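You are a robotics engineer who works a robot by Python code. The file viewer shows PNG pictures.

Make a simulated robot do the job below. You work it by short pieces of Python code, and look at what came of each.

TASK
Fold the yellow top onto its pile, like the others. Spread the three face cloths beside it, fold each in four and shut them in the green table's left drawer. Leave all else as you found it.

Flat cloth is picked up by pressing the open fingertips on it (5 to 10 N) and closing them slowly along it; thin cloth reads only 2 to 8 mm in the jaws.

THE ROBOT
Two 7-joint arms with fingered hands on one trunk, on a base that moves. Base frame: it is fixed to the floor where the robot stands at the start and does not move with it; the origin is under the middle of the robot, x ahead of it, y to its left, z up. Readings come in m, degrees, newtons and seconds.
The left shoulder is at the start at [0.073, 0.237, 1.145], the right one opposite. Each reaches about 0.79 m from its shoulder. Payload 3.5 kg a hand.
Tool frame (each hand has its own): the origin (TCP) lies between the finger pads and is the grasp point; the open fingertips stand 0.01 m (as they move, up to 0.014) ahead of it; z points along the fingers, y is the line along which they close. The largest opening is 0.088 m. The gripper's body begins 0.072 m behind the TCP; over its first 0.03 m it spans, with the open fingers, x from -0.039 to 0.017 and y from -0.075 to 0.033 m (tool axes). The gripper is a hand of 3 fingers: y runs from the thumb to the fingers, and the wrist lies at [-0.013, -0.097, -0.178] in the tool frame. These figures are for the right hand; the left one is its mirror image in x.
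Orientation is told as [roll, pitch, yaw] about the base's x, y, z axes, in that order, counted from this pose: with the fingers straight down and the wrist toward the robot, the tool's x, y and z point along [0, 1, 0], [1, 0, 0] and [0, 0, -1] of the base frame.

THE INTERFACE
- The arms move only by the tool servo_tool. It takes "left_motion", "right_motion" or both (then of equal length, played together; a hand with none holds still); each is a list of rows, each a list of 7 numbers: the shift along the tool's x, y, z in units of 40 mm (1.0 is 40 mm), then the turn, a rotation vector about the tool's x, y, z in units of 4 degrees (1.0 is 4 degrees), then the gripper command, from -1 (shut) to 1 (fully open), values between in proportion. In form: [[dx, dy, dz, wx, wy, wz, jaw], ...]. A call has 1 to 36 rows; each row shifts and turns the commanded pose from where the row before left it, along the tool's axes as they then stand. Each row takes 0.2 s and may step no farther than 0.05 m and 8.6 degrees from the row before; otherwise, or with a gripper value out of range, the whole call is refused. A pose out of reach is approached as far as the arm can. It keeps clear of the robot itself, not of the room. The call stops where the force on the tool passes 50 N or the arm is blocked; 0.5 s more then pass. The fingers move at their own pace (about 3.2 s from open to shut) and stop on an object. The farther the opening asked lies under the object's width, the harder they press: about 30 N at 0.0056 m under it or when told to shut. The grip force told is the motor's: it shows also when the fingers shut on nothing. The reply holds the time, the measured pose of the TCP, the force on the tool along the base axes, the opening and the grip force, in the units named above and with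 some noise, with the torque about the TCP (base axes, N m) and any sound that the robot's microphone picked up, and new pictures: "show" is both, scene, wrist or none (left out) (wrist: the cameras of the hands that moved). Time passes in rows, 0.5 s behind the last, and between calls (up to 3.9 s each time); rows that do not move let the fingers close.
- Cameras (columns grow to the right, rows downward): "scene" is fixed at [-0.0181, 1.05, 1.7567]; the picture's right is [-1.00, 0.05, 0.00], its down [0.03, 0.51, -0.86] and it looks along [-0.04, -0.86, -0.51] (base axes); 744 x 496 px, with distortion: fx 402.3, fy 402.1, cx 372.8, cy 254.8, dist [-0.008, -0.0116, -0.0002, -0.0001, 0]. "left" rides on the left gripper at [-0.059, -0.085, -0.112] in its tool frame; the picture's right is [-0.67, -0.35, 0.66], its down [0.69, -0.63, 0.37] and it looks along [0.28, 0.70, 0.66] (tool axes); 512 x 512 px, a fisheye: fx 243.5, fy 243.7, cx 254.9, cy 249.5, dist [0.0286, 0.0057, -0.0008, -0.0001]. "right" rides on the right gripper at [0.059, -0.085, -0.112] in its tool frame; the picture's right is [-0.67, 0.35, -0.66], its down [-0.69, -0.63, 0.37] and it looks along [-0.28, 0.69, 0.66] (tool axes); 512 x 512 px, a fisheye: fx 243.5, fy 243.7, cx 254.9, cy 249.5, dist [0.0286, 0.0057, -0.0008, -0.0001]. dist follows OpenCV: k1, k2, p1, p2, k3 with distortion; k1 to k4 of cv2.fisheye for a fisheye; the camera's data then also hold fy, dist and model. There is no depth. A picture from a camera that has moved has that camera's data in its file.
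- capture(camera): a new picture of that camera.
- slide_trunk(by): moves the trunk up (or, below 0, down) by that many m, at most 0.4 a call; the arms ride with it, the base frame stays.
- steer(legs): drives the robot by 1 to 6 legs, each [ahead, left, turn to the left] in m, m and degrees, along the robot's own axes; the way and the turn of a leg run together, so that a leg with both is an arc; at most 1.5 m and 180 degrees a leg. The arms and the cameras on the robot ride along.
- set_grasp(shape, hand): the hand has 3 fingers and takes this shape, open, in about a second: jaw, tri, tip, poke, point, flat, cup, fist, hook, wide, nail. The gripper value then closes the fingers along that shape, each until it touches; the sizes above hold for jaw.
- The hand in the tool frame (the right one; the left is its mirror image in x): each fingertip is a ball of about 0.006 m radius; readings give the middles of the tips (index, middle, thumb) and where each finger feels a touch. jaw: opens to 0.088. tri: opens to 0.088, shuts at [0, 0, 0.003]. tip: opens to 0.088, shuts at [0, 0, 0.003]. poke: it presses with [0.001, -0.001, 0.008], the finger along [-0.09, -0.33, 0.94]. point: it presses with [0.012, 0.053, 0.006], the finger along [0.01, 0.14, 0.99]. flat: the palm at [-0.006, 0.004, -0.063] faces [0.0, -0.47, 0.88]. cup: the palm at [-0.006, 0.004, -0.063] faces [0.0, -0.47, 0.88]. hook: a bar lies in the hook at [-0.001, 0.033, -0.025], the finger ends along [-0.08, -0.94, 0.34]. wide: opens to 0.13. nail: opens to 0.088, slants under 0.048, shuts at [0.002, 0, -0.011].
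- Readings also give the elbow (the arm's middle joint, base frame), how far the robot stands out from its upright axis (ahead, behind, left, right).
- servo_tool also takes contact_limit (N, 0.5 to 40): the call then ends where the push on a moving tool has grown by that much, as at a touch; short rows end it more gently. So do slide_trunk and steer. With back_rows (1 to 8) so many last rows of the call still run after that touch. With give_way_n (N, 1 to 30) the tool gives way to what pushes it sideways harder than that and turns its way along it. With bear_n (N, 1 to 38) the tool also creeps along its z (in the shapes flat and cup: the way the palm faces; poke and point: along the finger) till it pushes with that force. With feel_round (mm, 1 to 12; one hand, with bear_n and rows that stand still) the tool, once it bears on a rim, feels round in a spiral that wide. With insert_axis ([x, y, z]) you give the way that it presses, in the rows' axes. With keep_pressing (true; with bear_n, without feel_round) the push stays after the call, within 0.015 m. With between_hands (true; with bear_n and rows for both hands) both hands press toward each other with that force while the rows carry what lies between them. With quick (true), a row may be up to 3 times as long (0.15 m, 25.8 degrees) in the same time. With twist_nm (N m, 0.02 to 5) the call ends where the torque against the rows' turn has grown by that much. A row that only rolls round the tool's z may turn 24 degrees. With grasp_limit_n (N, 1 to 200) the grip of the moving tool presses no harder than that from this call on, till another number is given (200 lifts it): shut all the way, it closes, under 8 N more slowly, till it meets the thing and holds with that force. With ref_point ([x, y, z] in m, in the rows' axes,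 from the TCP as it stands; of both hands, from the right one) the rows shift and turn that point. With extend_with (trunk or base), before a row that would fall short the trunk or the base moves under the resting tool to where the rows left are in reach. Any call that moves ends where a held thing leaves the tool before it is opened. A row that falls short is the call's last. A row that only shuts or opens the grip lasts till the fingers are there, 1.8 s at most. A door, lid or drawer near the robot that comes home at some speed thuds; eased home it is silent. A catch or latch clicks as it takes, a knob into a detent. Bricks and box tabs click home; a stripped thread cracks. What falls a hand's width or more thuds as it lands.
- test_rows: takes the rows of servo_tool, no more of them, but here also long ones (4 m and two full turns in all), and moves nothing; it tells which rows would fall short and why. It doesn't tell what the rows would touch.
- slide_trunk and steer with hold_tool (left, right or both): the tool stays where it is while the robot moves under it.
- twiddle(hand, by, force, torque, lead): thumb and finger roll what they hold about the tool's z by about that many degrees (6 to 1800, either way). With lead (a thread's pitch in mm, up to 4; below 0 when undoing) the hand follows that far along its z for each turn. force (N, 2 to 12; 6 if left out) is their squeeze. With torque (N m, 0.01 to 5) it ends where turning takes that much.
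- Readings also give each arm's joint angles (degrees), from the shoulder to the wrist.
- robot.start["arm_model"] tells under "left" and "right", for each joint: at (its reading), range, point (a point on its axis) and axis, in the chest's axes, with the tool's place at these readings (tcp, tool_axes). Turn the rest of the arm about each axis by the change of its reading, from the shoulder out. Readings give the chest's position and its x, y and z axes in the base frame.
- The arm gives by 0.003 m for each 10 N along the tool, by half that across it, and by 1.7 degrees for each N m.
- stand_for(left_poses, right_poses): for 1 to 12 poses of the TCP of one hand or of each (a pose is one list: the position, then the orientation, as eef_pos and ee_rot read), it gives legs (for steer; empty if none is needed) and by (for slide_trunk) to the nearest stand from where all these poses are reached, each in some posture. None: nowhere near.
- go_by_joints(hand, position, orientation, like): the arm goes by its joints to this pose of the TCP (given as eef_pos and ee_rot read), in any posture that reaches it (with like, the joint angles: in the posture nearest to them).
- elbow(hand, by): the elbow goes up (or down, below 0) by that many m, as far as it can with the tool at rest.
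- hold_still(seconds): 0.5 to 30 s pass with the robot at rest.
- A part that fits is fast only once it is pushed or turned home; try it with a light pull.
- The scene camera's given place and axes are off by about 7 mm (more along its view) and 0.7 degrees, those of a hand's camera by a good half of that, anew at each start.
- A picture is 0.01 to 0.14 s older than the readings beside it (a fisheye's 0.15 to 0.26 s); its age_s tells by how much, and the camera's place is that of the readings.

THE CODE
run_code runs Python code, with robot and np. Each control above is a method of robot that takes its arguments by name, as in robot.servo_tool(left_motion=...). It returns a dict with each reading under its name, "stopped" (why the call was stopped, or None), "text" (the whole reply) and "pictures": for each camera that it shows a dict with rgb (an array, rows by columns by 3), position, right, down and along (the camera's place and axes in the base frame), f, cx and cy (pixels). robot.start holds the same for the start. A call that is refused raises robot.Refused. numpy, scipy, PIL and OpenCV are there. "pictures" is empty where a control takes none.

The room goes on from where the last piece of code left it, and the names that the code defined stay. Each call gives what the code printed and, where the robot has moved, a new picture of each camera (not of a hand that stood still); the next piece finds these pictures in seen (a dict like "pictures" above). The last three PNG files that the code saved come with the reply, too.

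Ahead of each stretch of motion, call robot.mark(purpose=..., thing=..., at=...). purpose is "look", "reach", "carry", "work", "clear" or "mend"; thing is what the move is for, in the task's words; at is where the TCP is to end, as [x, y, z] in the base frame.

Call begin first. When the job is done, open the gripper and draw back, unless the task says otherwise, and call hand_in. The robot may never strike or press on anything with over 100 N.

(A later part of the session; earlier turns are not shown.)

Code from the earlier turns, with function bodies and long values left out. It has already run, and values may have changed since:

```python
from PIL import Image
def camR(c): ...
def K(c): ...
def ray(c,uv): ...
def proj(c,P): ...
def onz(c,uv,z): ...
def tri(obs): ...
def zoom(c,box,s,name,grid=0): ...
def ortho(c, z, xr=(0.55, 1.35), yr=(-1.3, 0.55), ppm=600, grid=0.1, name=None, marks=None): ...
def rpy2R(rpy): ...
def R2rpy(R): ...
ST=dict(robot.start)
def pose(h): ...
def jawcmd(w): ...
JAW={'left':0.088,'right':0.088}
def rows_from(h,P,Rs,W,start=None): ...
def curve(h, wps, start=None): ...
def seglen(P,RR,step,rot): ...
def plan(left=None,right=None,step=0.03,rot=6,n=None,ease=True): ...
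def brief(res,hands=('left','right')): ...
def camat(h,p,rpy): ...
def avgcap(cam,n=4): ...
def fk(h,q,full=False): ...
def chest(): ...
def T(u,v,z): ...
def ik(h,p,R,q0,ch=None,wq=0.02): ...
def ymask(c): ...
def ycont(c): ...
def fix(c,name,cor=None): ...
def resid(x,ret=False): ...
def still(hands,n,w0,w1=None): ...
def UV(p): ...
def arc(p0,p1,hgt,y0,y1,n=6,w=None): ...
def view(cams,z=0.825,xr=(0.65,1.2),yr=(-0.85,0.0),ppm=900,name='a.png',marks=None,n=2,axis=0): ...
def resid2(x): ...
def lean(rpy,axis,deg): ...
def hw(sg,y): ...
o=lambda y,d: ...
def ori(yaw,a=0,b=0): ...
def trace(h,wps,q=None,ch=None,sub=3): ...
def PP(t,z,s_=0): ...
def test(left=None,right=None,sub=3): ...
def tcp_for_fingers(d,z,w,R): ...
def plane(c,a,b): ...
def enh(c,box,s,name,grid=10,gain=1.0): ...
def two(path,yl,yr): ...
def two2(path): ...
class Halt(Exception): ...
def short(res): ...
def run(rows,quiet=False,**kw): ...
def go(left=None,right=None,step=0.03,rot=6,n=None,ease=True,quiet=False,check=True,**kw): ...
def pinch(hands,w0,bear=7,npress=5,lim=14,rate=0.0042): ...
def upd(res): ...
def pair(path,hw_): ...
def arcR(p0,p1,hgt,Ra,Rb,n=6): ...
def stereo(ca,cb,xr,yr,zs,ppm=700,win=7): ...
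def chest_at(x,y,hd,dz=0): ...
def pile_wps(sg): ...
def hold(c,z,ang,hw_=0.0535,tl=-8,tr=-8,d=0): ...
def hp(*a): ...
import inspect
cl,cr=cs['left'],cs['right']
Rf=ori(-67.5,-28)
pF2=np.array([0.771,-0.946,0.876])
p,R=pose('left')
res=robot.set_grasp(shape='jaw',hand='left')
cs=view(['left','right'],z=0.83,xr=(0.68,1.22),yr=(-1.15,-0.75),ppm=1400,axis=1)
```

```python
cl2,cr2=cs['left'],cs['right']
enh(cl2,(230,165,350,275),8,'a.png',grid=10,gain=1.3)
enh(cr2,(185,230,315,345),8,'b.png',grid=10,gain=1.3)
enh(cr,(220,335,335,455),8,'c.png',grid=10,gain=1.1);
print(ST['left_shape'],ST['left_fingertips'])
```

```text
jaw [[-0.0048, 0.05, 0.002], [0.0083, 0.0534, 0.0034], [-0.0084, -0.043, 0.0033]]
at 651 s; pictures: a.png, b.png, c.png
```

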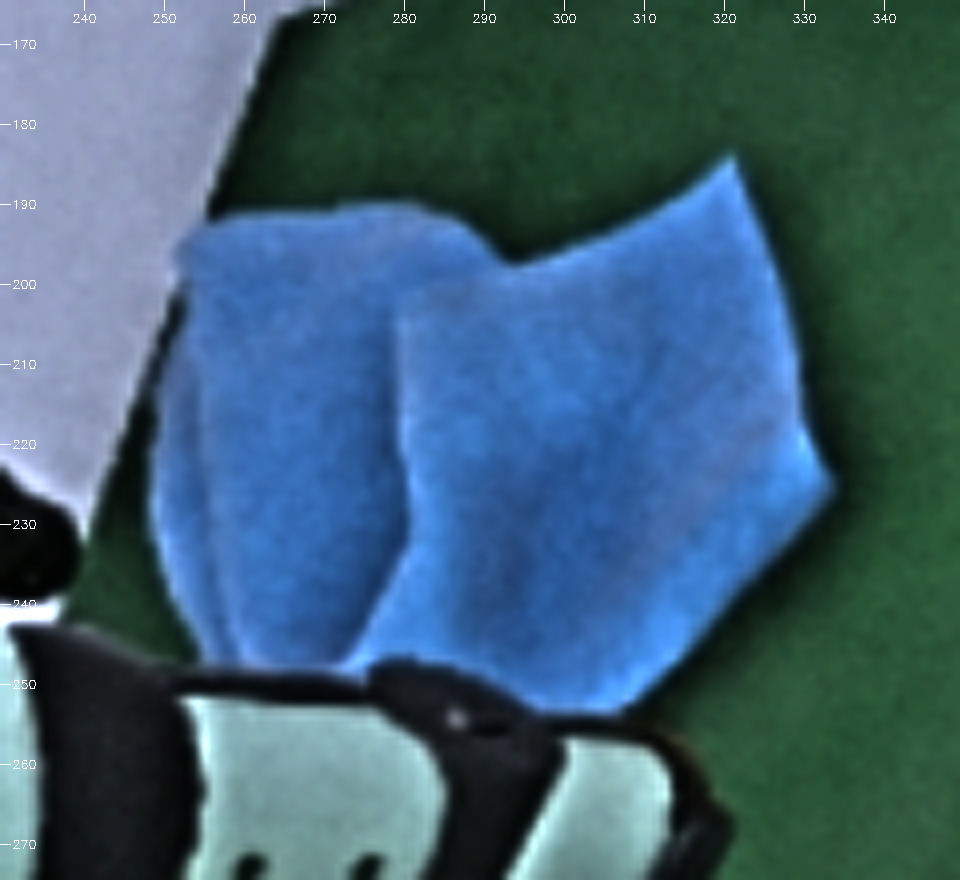

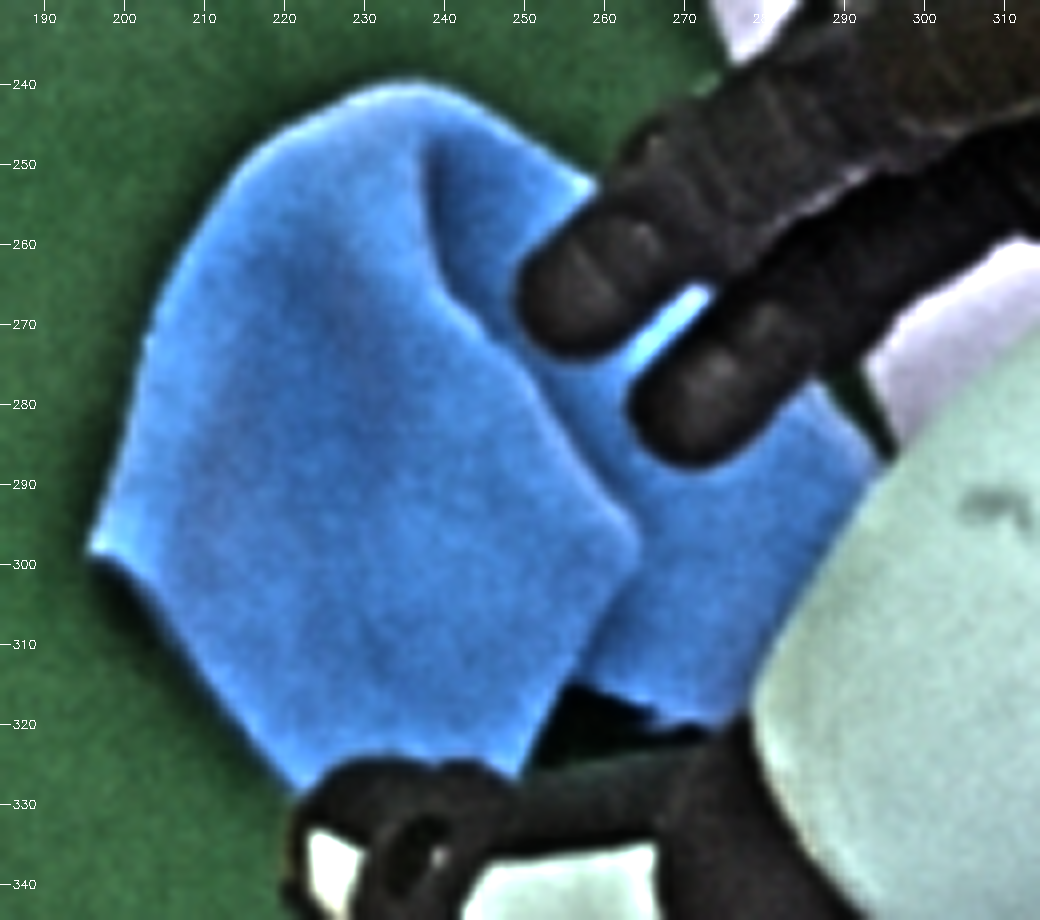

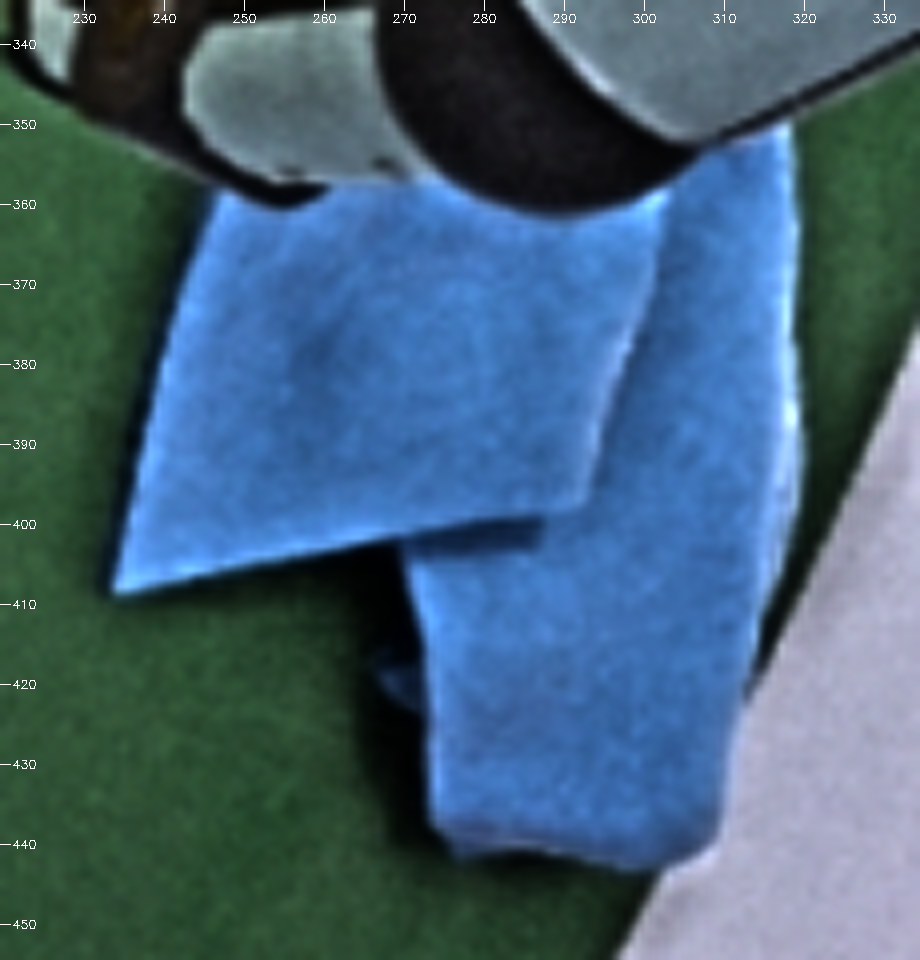

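```python
A,e=tri([(cl2,(321.2,183.8)),(cr,(233.5,409))]); print(A,e)
print(tri([(cl2,(333.5,225)),(cr2,(195.5,299))]), tri([(cl2,(279,203)),(cr2,(264.5,298)),(cr,(292,398))]))
print([k for k in ST if 'base' in k or 'chest' in k or 'trunk' in k]); print({k:ST[k] for k in ST if 'base' in k or 'chest' in k or 'trunk' in k})
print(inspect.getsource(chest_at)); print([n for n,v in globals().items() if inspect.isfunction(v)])
```

```text
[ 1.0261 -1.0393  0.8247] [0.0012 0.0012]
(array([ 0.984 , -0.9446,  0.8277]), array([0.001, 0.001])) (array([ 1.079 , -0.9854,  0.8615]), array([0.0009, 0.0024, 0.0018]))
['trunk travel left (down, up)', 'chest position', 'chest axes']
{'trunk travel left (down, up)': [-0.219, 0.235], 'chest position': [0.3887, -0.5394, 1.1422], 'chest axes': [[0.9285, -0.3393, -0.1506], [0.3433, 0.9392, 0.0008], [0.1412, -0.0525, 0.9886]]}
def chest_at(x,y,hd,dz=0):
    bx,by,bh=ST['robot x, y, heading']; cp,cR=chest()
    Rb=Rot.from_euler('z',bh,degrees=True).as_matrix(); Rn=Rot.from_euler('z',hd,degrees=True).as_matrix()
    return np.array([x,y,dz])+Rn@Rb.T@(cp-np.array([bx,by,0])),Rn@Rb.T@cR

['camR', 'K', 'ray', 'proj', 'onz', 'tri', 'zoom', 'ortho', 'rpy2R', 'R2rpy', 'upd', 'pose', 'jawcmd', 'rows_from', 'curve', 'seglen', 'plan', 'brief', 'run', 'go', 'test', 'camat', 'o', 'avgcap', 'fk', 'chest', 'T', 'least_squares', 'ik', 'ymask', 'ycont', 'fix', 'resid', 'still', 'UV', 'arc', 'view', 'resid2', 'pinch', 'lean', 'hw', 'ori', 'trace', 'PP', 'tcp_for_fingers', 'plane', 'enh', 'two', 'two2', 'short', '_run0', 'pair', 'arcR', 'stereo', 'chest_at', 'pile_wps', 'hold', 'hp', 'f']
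at 651 s; pictures: none, as the robot has not moved
```

```python
WR=np.array([-0.013,-0.097,-0.178])
print('prev wrist',np.array([0.8635,-0.9905,0.8923])+rpy2R([-5.8,8.1,93])@WR)
for b in (9,-9): print(b,np.array([1.042,-1.005,0.834])+ori(55,-2,b)@WR)
print(ST['robot x, y, heading'])
# wall line from the picture: table edge points
print(onz(cl2,[(268,165),(380,127),(500,105)],0.822), onz(cr2,[(322,352),(250,430),(140,497)],0.822))
ch=chest_at(0.39,-0.64,-3)
q=trace('right',[([1.02,-0.97,0.95],ori(50,0,0),None),([1.042,-1.005,0.834],ori(55,-2,-9),None)],ch=ch)
```

```text
prev wrist [ 0.8622 -1.0616  1.0826]
9 [ 1.0162 -1.1127  1.0043]
-9 [ 0.9705 -1.0809  1.0083]
[0.3677, -0.5356, -20.2]
[[ 1.1999 -1.1567  0.822 ]
 [ 0.9107 -1.1461  0.822 ]
 [ 0.6959 -1.123   0.822 ]] [[ 1.2067 -1.1597  0.822 ]
 [ 0.9687 -1.1627  0.822 ]
 [ 0.7848 -1.1391  0.822 ]]
[ 1.02 -0.97  0.95] [ 63.  45. -16.  57. 105. -99. -14.] err 0.0 elb [ 0.69 -1.04  1.06] wr [ 0.97 -1.05  1.13] cam [ 0.92 -1.    1.06]
[ 1.042 -1.005  0.834] [ 59.  35.  -4.  40.  89. -84. -49.] err 0.0 elb [ 0.69 -1.01  1.02] wr [ 0.97 -1.08  1.01] cam [ 0.93 -1.03  0.93]
at 651 s; pictures: none, as the robot has not moved
```

```python
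def leg_to(x,y,hd):
    bx,by,bh=ST['robot x, y, heading']; th=np.radians(hd-bh); m=np.radians((hd+bh)/2)
    d=np.array([x-bx,y-by]); k=(th/2)/np.sin(th/2) if abs(th)>1e-6 else 1
    return [float(k*(d[0]*np.cos(m)+d[1]*np.sin(m))),float(k*(-d[0]*np.sin(m)+d[1]*np.cos(m))),float(hd-bh)]
robot.mark(purpose='reach',thing='blue face cloth',at=[1.042,-1.005,0.834])
res=robot.steer(legs=[leg_to(0.388,-0.64,-3)]); upd(res); print(res['stopped'],ST['robot x, y, heading']); brief(res,['left','right'])
cs=view(['left','right'],z=0.83,xr=(0.85,1.22),yr=(-1.15,-0.8),ppm=1500,axis=1)
```

```text
None [0.3889, -0.6346, -3.0]
L [1.0027, -0.7176, 0.9969] [0.1, -5.1, -27.8] F [-1.3, 1.7, 2.0] w 0.0864 g 0.0 elb [0.78, -0.398, 1.118] q [87.6, 26.4, -57.9, 78.6, 74.5, -82.8, 68.0]
R [1.0353, -0.885, 1.0145] [0.1, 0.1, 47.3] F [1.0, 0.5, 0.2] w 0.0394 g 0.1 elb [0.717, -1.008, 1.075] q [71.0, 39.0, -16.4, 64.1, 100.7, -104.9, 4.9]
at 653 s; pictures: scene, right, left, a.png
```

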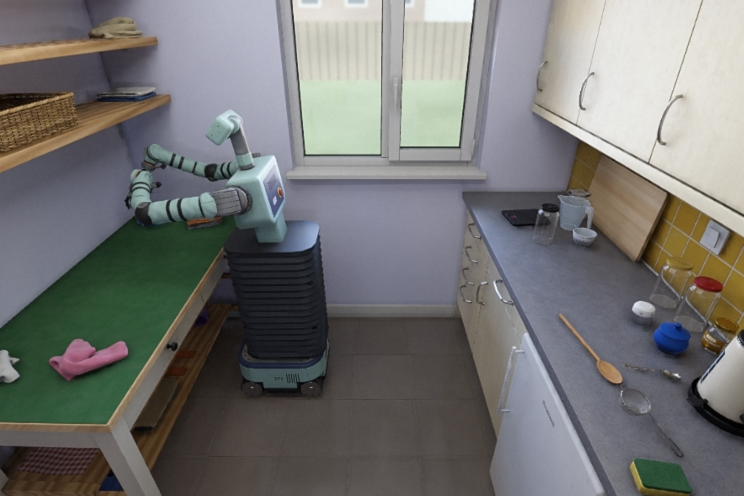

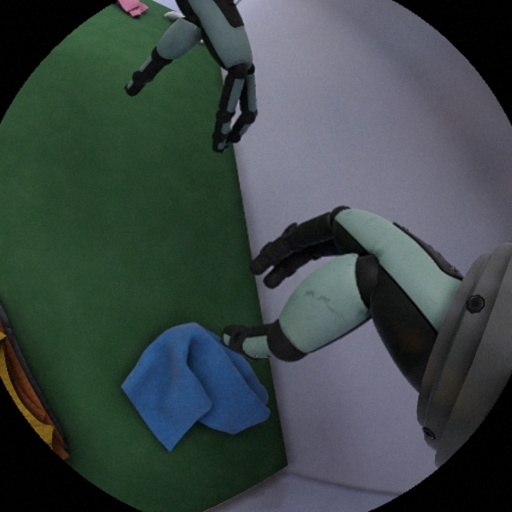

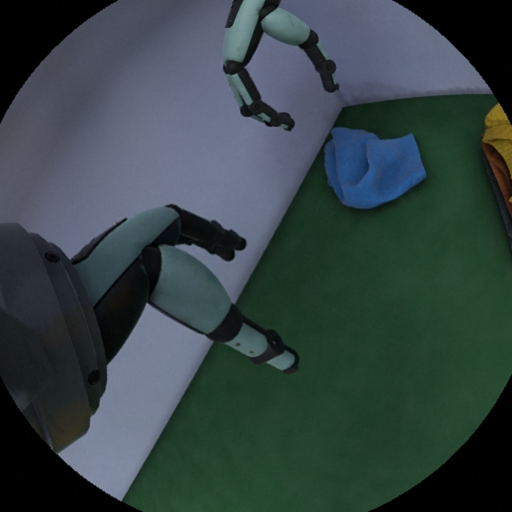

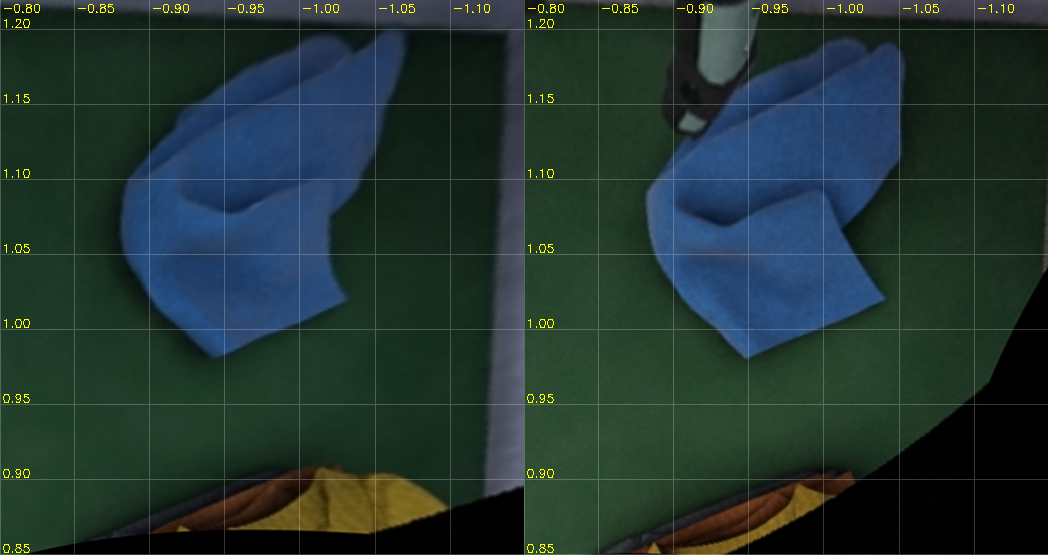

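```python
PA=np.array([1.041,-1.0055,0.837]); RA=ori(56,-2,-7)
robot.mark(purpose='reach',thing='blue face cloth',at=PA.tolist())
res=go(right=[([1.038,-0.975,0.94],ori(53,-1,-4),0.037),(PA+[0,0,0.03],RA,0.037),(PA,RA,0.037)],
       left=[([0.96,-0.60,1.0],ori(-33,-5),0.06),([0.92,-0.50,1.0],ori(-38,-5),0.045),([0.91,-0.47,1.0],ori(-40,-5),0.04)],step=0.03)
res=pinch(['right'],0.037)
```

```text
L [0.9096, -0.4685, 0.9996] [-0.3, -5.0, -40.0] F [-1.4, 0.8, 1.8] w 0.0394 g 0.1 elb [0.657, -0.161, 1.126] q [61.4, 73.8, -41.7, 117.4, 94.7, -69.5, 40.5]
R [1.0409, -1.0036, 0.8406] [-7.1, -2.6, 56.0] F [0.5, 0.3, 8.0] w 0.0371 g 0.1 elb [0.693, -1.016, 1.025] q [60.2, 36.8, -7.3, 38.1, 94.6, -86.0, -48.5]
   left joints allow a turn about the tool's z of : [100.0, -90.0]
   right joints allow a turn about the tool's z of : [160.0, 0.0]
pressed [('right', 0.8406, 7.6)]
STOPPED: stopped in row 8 (right hand): the held thing left the tool; the commanded pose is now the measured one
R [1.0412, -1.0036, 0.8345] [-7.0, -2.2, 56.0] F [1.6, 1.7, 5.0] w 0.0048 g 14.3 elb [0.694, -1.014, 1.024] q [60.4, 36.4, -7.4, 36.9, 94.1, -85.4, -49.5]
   left_mean force : [-1.44, 1.15, 2.59]
   right_mean force : [0.37, 1.17, 4.49]
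   right joints allow a turn about the tool's z of : [150.0, 0.0]
   stopped in row 8 (right hand) : the held thing left the tool; the commanded pose is now the measured one
right [1.042, -1.0036, 0.8348] w 0.0 g 13.8 Fz 5.3 tips [[0.0055, 0.0, 0.003], [-0.0102, -0.001, 0.0026], [-0.0014, 0.002, 0.002]]
at 663 s; pictures: scene, right, left
```

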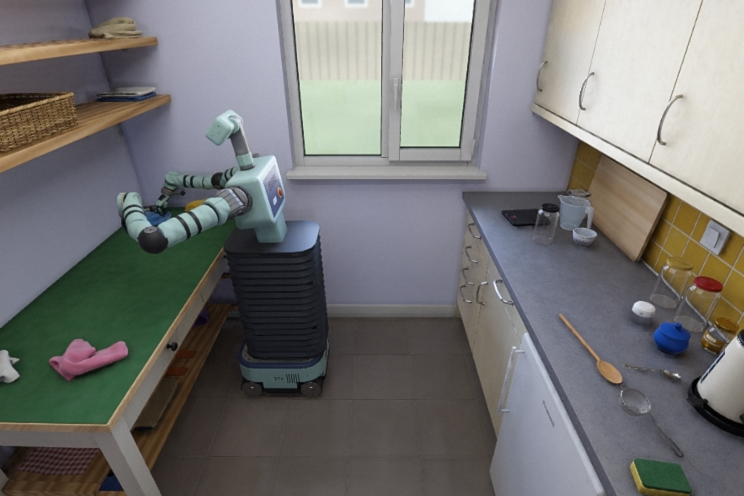

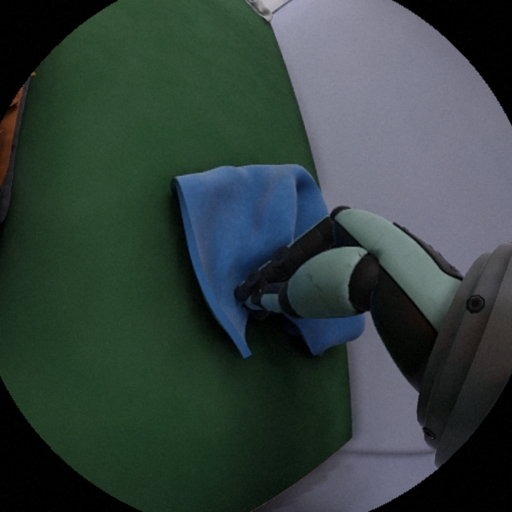

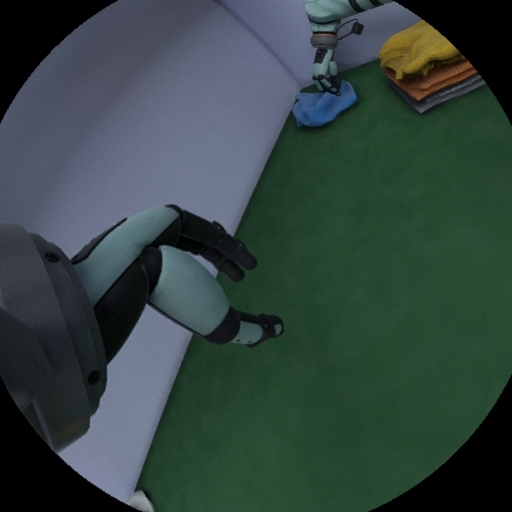

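```python
cr3=fix(avgcap('right',3),'right'); cl3=fix(avgcap('left',3),'left')
enh(cr3,(160,150,380,380),4,'a.png',grid=20)
enh(cl3,(280,55,370,135),10,'b.png',grid=10,gain=1.3);
print({k:v for k,v in ST.items() if 'right' in k})
```

```text
{'right_eef_pos': [1.042, -1.0036, 0.8348], 'right_ee_rot': [-7.0, -2.2, 56.0], 'right_ft_force': [2.8, 2.4, 5.3], 'right_ft_torque': [-0.17, 0.06, 0.01], 'right_width': 0.0, 'right_finger_force': 13.8, 'right_shape': 'jaw', 'right_fingertips': [[0.0055, 0.0, 0.003], [-0.0102, -0.001, 0.0026], [-0.0014, 0.002, 0.002]], 'right_joint angles': [60.6, 36.4, -7.4, 36.7, 94.1, -85.4, -49.6], 'right_elbow': [0.695, -1.014, 1.025]}
at 663 s; pictures: a.png, b.png
```

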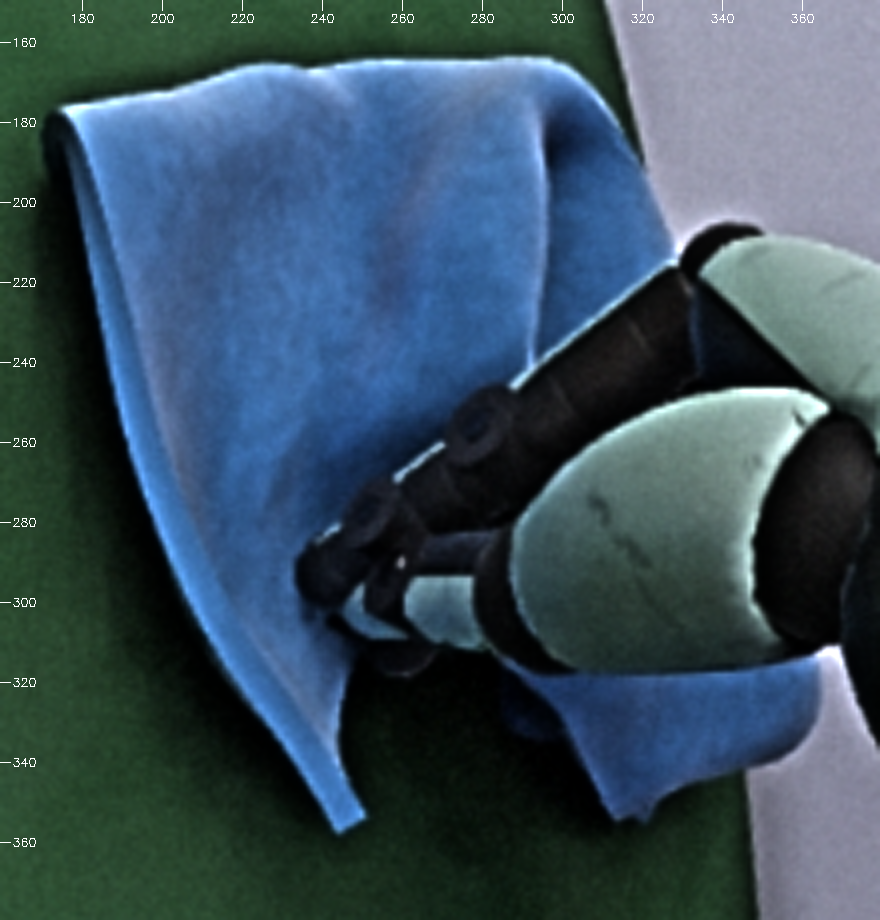

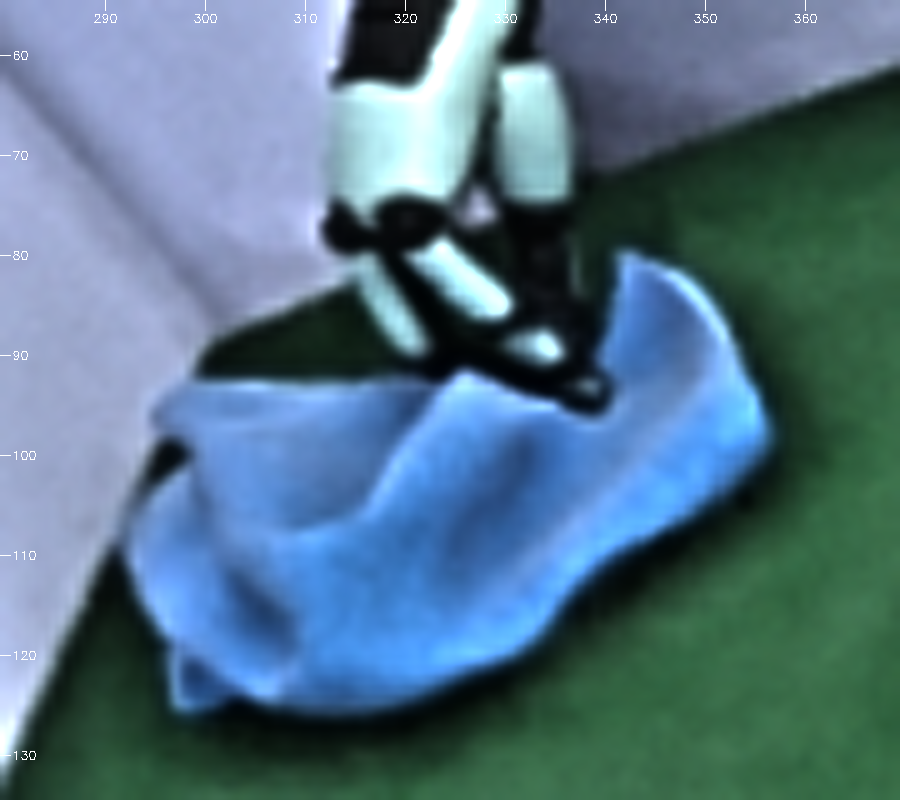

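```python
print(res['text'])
print(tri([(cl3,(342,80)),(cr3,(249,354))]), tri([(cl3,(356.5,99)),(cr3,(175,177))]))
p,R=pose('right'); print(p+np.array(ST['right_fingertips'])@R.T)
print(onz(cr3,[(247,315),(244,335),(210,305),(190,240)],0.832))
```

```text
clock: 662.6
left_eef_pos: [0.9102, -0.4682, 0.9995]
left_ee_rot: [-0.3, -5.0, -40.0]
left_ft_force: [-2.3, 0.7, 2.3]
left_mean force: [-2.07, 0.65, 2.29]
left_ft_torque: [-0.18, -0.19, -0.03]
left_width: 0.0394
left_finger_force: 0.1
left_shape: jaw
left_fingertips: [[-0.0054, 0.0265, 0.0032], [0.0096, 0.0266, 0.0034], [-0.0006, -0.0264, 0.003]]
left_joint angles: [61.4, 73.9, -41.7, 117.5, 94.7, -69.5, 40.6]
left_elbow: [0.657, -0.161, 1.126]
right_eef_pos: [1.042, -1.0036, 0.8348]
right_ee_rot: [-7.0, -2.2, 56.0]
right_ft_force: [2.8, 2.4, 5.3]
right_mean force: [1.14, 1.4, 6.85]
right_ft_torque: [-0.17, 0.06, 0.01]
right_width: 0.0
right_finger_force: 13.8
right_shape: jaw
right_fingertips: [[0.0055, 0.0, 0.003], [-0.0102, -0.001, 0.0026], [-0.0014, 0.002, 0.002]]
right_joint angles: [60.6, 36.4, -7.4, 36.7, 94.1, -85.4, -49.6]
right_elbow: [0.695, -1.014, 1.025]
right joints allow a turn about the tool's z of: [150.0, 0.0]
trunk travel left (down, up): [-0.219, 0.235]
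robot x, y, heading: [0.3889, -0.6346, -3.0]
stands out: [0.7, 0.25, 0.56, 0.47]
chest position: [0.4105, -0.6363, 1.1422]
chest axes: [[0.9875, -0.0477, -0.1499], [0.0482, 0.9988, -0.0006], [0.1498, -0.0066, 0.9887]]
(array([ 1.0243, -1.0378,  0.8444]), array([0.0012, 0.0012])) (array([ 0.9808, -0.9394,  0.8322]), array([0.0011, 0.0011]))
[[ 1.0379 -1.0006  0.8312]
 [ 1.0501 -1.0102  0.8334]
 [ 1.0445 -1.0028  0.8331]]
[[ 1.0394 -1.0143  0.832 ]
 [ 1.0358 -1.0268  0.832 ]
 [ 1.0104 -1.0107  0.832 ]
 [ 0.9962 -0.9761  0.832 ]]
at 663 s; pictures: none, as the robot has not moved
```

```python
p,R=pose('right')
PA=np.array([1.031,-0.994,0.8395]); RA=ori(58,-8,-3)
print(PA+RA@WR)
robot.mark(purpose='mend',thing='blue face cloth',at=PA.tolist())
JAW['right']=0.0
res=go(right=[(p+[0,0,0.02],None,0.012),(PA+[0,0,0.024],RA,0.035),(PA+[0,0,0.012],RA,0.035)],n=9)
c=fix(avgcap('right',2),'right'); p,R=pose('right'); tips=p+np.array(ST['right_fingertips'])@R.T
print(tips.round(3))
Image.fromarray(ortho(c,0.828,(0.95,1.12),(-1.08,-0.91),4000,grid=0.02,marks=tips)).save('a.png')
```

```text
[ 0.97   -1.0985  1.0027]
R [1.0304, -0.9949, 0.8493] [-3.0, -7.9, 58.0] F [-0.1, 1.3, 2.5] w 0.033 g 0.0 elb [0.689, -1.02, 1.022] q [59.2, 37.0, -3.7, 38.4, 101.4, -91.7, -48.1]
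   right joints allow a turn about the tool's z of : [170.0, -10.0]
[[ 1.039 -0.972  0.848]
 [ 1.052 -0.98   0.85 ]
 [ 1.018 -1.015  0.843]]
at 665 s; pictures: scene, right, a.png
```

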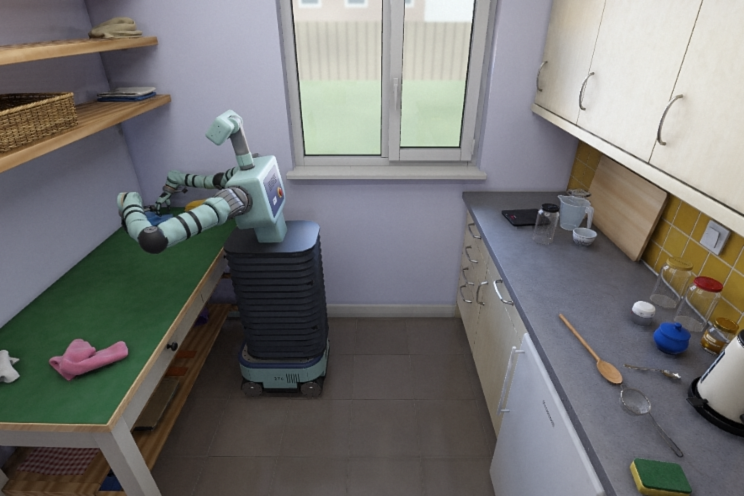

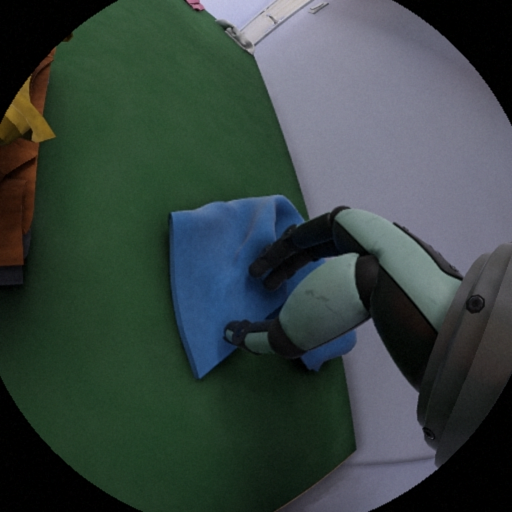

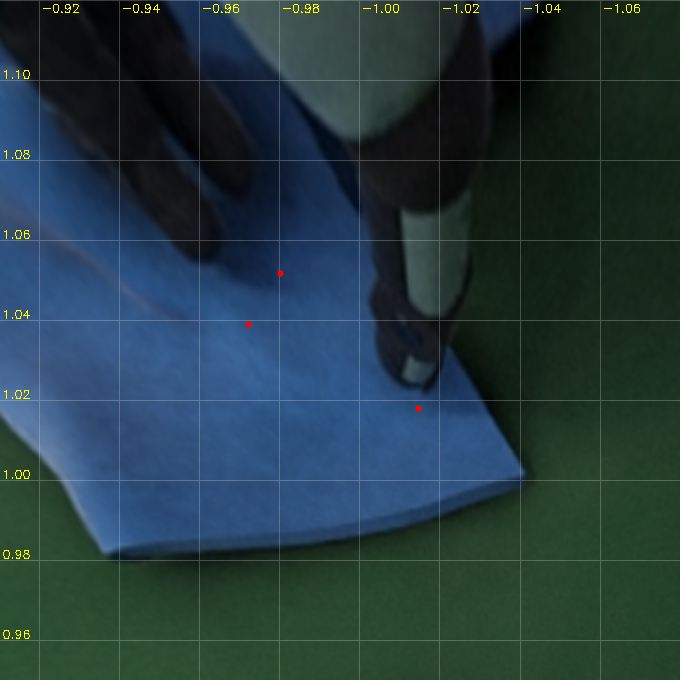

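```python
PA=np.array([1.018,-1.003,0.8375]); RA=ori(59,-5,-2)
print(PA+RA@WR)
res=go(right=[(PA+[0,0,0.009],RA,0.035),(PA,RA,0.035)],n=4)
res=pinch(['right'],0.035,bear=8,npress=4)
```

```text
[ 0.966  -1.1026  1.0067]
R [1.0177, -1.0028, 0.8379] [-2.1, -5.3, 59.2] F [0.6, 0.8, 3.7] w 0.0333 g 0.1 elb [0.686, -1.023, 1.019] q [58.3, 37.5, -4.4, 38.5, 101.4, -94.0, -47.7]
   right joints allow a turn about the tool's z of : [170.0, 0.0]
pressed [('right', 0.8366, 6.2)]
right [1.0193, -1.0011, 0.8326] w 0.0088 g 13.8 Fz 8.9 tips [[0.005, 0.0064, 0.0015], [-0.0092, 0.0107, 0.002], [0.0009, 0.0012, -0.0009]]
at 672 s; pictures: scene, right
```

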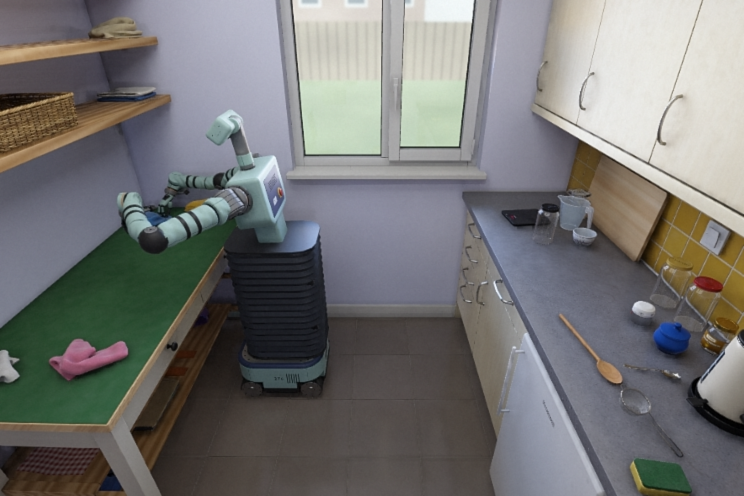

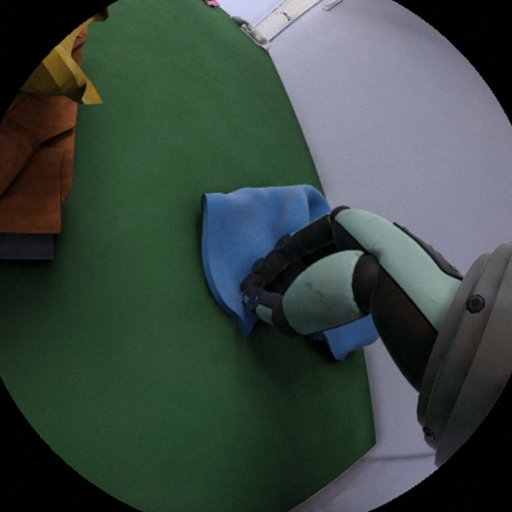

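```python
JAW['right']=0.0
p,R=pose('right')
robot.mark(purpose='carry',thing='blue face cloth',at=[0.88,-0.68,1.15])
res=go(right=[(p+[0,0.002,0.02],None,0),(p+[0,0.025,0.075],ori(56,-5,-2),0)],step=0.015)
print(res['right_fingertips'])
```

```text
STOPPED: stopped in row 3 (right hand): the held thing left the tool; the commanded pose is now the measured one
R [1.0189, -0.999, 0.8542] [-2.0, -5.2, 58.7] F [0.3, -0.9, 0.7] w 0.0003 g 0.1 elb [0.684, -1.026, 1.02] q [58.0, 38.2, -4.6, 42.3, 101.8, -95.4, -43.4]
   right joints allow a turn about the tool's z of : [170.0, -10.0]
   stopped in row 3 (right hand) : the held thing left the tool; the commanded pose is now the measured one
Traceback (most recent call last):
  File "code131", line 4, in <module>
    res=go(right=[(p+[0,0.002,0.02],None,0),(p+[0,0.025,0.075],ori(56,-5,-2),0)],step=0.015)
  File "code67", line 19, in go
    if res['stopped'] and 'contact_limit' not in kw: raise Halt(res['stopped'])
                                                     ^^^^^^^^^^^^^^^^^^^^^^^^^^
Halt: stopped in row 3 (right hand): the held thing left the tool; the commanded pose is now the measured one
at 673 s; pictures: scene, right
```

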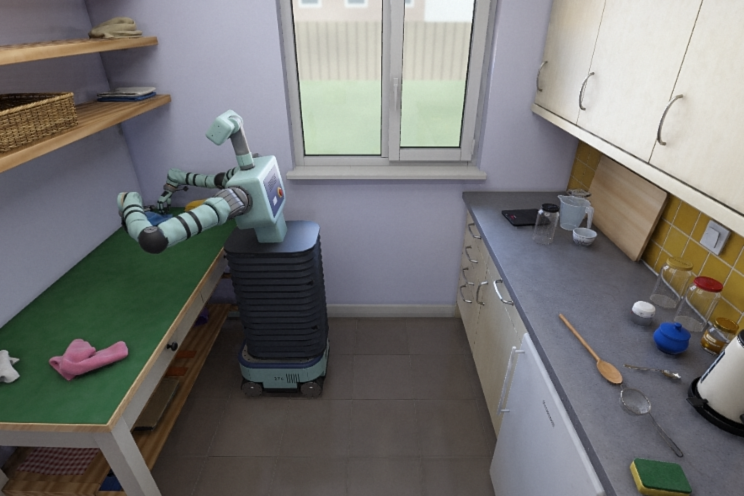

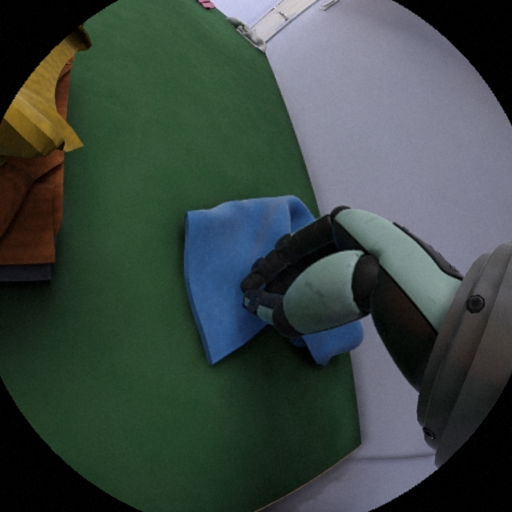

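```python
c=fix(avgcap('right',2),'right')
Image.fromarray(ortho(c,0.828,(0.95,1.15),(-1.08,-0.86),3500,grid=0.02)).save('a.png')
print(onz(c,[(212,363),(186,212)],0.826))
```

```text
[[ 1.0059 -1.0374  0.826 ]
 [ 0.9842 -0.9303  0.826 ]]
at 673 s; pictures: a.png
```

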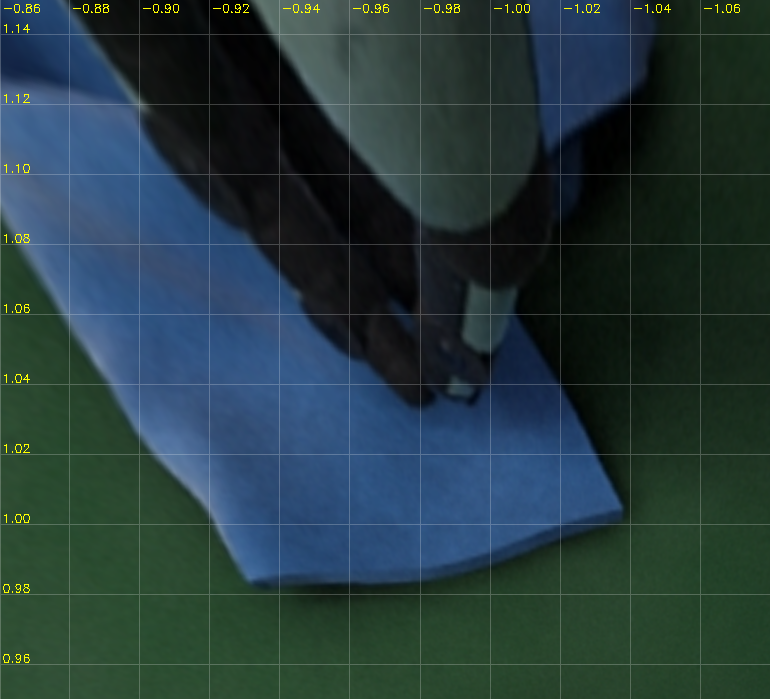

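```python
PA=np.array([1.027,-0.9905,0.840]); RA=ori(61,-5,-3)
print(PA+RA@WR)
robot.mark(purpose='mend',thing='blue face cloth',at=PA.tolist())
p,R=pose('right')
res=go(right=[(p+[0.003,0.003,0.006],None,0.03),(PA+[0,0,0.018],RA,0.062),(PA+[0,0,0.012],RA,0.062),(PA,RA,0.062)],n=13)
c=fix(avgcap('right',1),'right'); zoom(c,(150,150,390,400),4,'a.png')
print(res['right_fingertips'])
```

```text
[ 0.9758 -1.0904  1.0093]
R [1.0269, -0.9906, 0.8421] [-3.1, -5.5, 60.6] F [0.5, 1.4, 6.1] w 0.0602 g 0.1 elb [0.694, -1.014, 1.025] q [60.4, 36.2, -4.7, 36.4, 100.3, -93.3, -49.6]
   right joints allow a turn about the tool's z of : [170.0, 0.0]
[[0.0049, 0.0365, 0.0033], [-0.0087, 0.0367, 0.0034], [0.0003, -0.0378, 0.0027]]
at 676 s; pictures: scene, right, a.png
```

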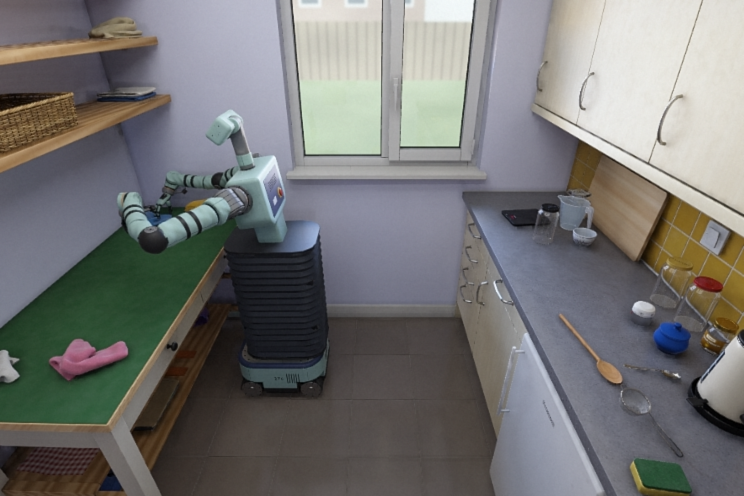

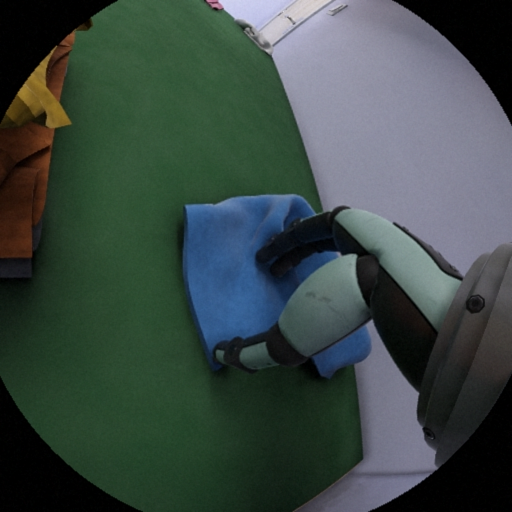

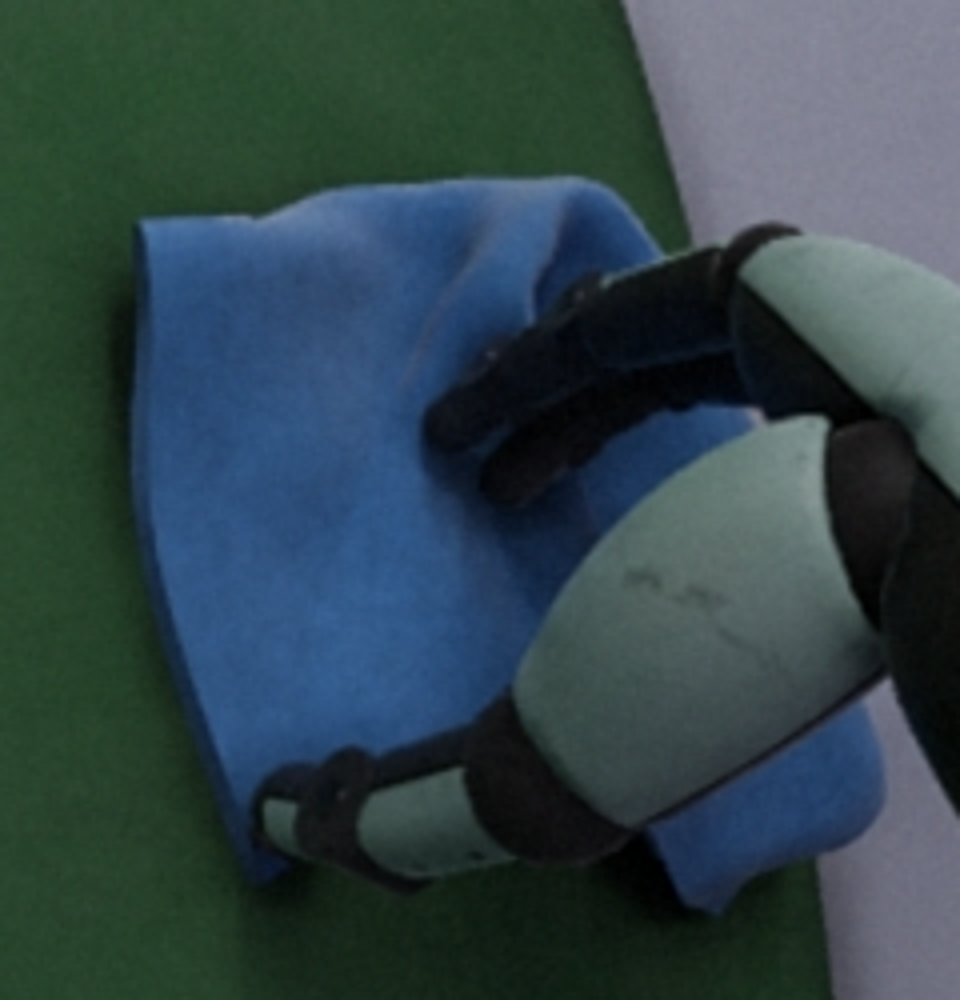

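```python
w=0.062
res=run({'right':[[0,0,0,-2/4,0,0,jawcmd(w)]]*2+[[0,0,0,0,0,0,jawcmd(w)]]*3},bear_n=8,grasp_limit_n=14)
res=run({'right':[[0,0,0,0,0,0,jawcmd(x)] for x in np.linspace(w,0.028,9)[1:]]},bear_n=8)
c=fix(avgcap('right',1),'right'); zoom(c,(150,150,390,400),4,'a.png')
print(res['right_fingertips'])
```

```text
R [1.0274, -0.9907, 0.8406] [-3.0, -9.0, 61.1] F [0.2, 0.6, 7.6] w 0.0643 g 3.0 elb [0.695, -1.014, 1.026] q [60.7, 35.9, -2.5, 33.3, 102.5, -93.2, -53.6]
   left_mean force : [-2.42, 1.16, 1.81]
   right_mean force : [0.27, 0.49, 6.85]
   right joints allow a turn about the tool's z of : [170.0, 0.0]
R [1.0282, -0.9903, 0.8329] [-2.9, -8.9, 61.2] F [-0.6, -1.1, 7.0] w 0.0207 g 2.9 elb [0.698, -1.01, 1.028] q [61.5, 35.3, -2.5, 30.6, 102.0, -92.3, -55.8]
   left_mean force : [-1.39, 1.99, 1.12]
   right_mean force : [-0.19, 1.76, 6.84]
   right joints allow a turn about the tool's z of : [170.0, 0.0]
[[0.0048, 0.0131, 0.002], [-0.0095, 0.0153, 0.0012], [0.0009, -0.0065, 0.0001]]
at 683 s; pictures: scene, right, a.png
```

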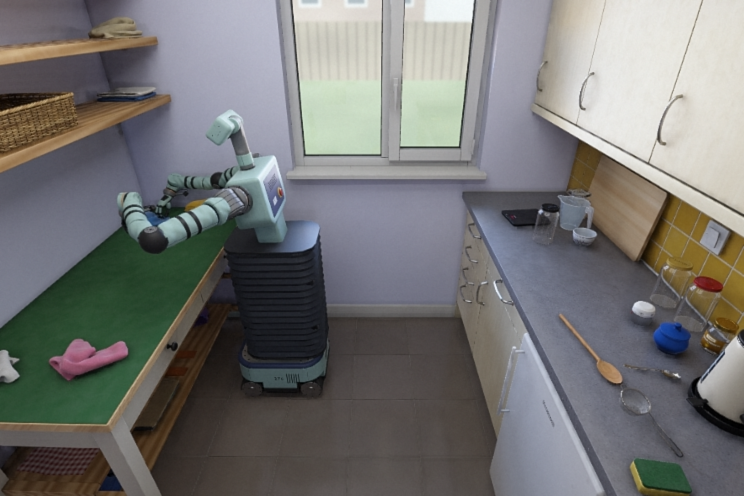

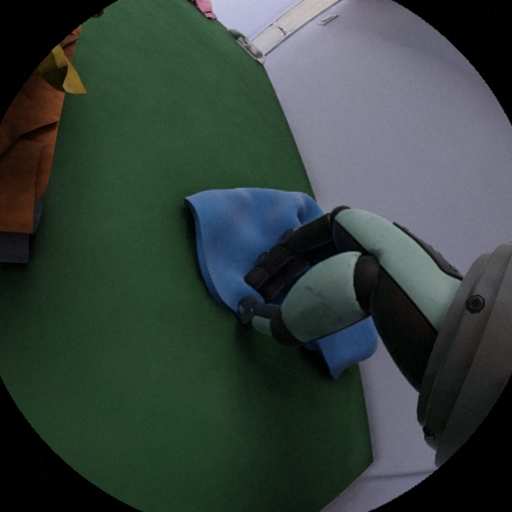

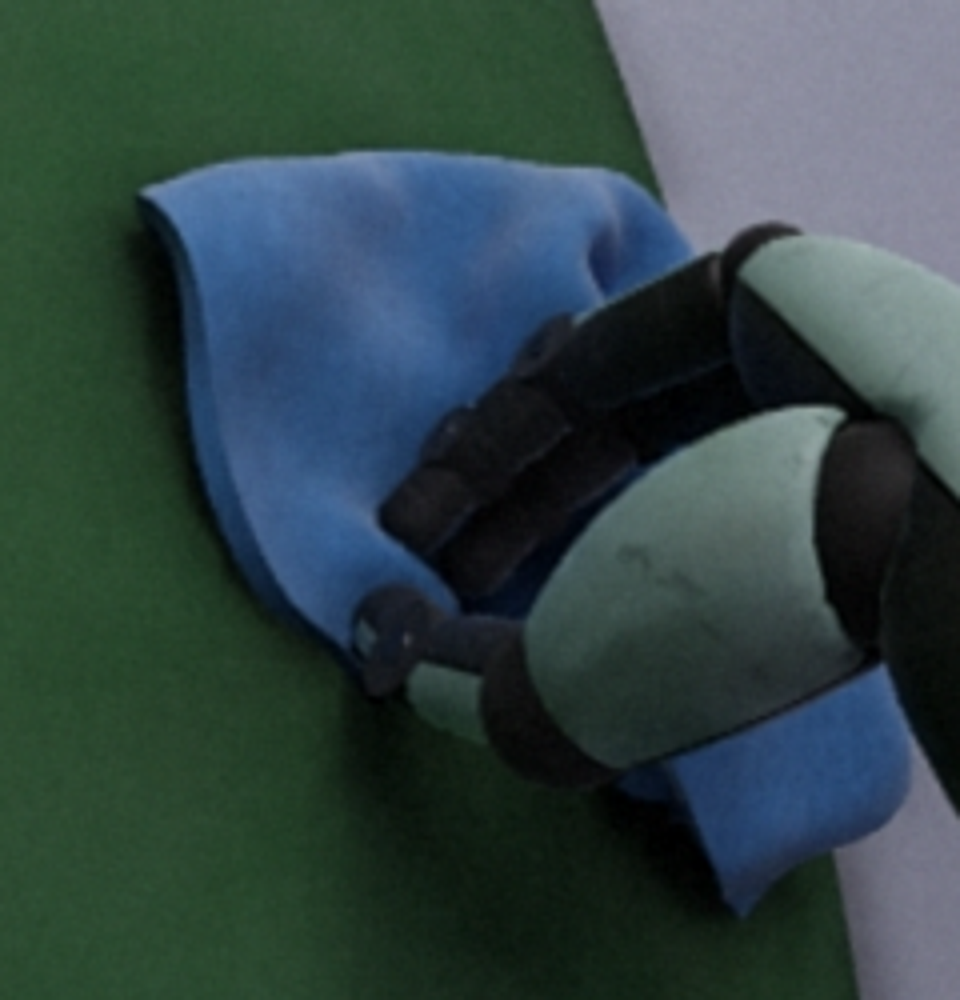

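```python
res=run({'right':[[0,0,0,0,0,0,jawcmd(x)] for x in np.linspace(0.024,0.0,7)]+[[0,0,0,0,0,0,-1]]*2},bear_n=6,grasp_limit_n=6)
c=fix(avgcap('right',1),'right'); zoom(c,(150,150,390,400),4,'a.png')
print(res['right_fingertips']); print([l for l in res['text'].split('\n') if 'touch' in l or 'feel' in l])
```

```text
R [1.0279, -0.9905, 0.834] [-2.9, -8.9, 61.2] F [0.6, -0.3, 6.7] w 0.0143 g 5.7 elb [0.697, -1.011, 1.026] q [61.1, 35.5, -2.5, 31.5, 102.1, -92.6, -55.1]
   left_mean force : [-1.16, 3.34, 1.93]
   right_mean force : [0.23, 0.04, 6.76]
   right joints allow a turn about the tool's z of : [170.0, 0.0]
[[0.004, 0.0118, 0.0017], [-0.0088, 0.0117, 0.0023], [0.0004, -0.006, 0.0016]]
[]
at 685 s; pictures: scene, right, a.png
```

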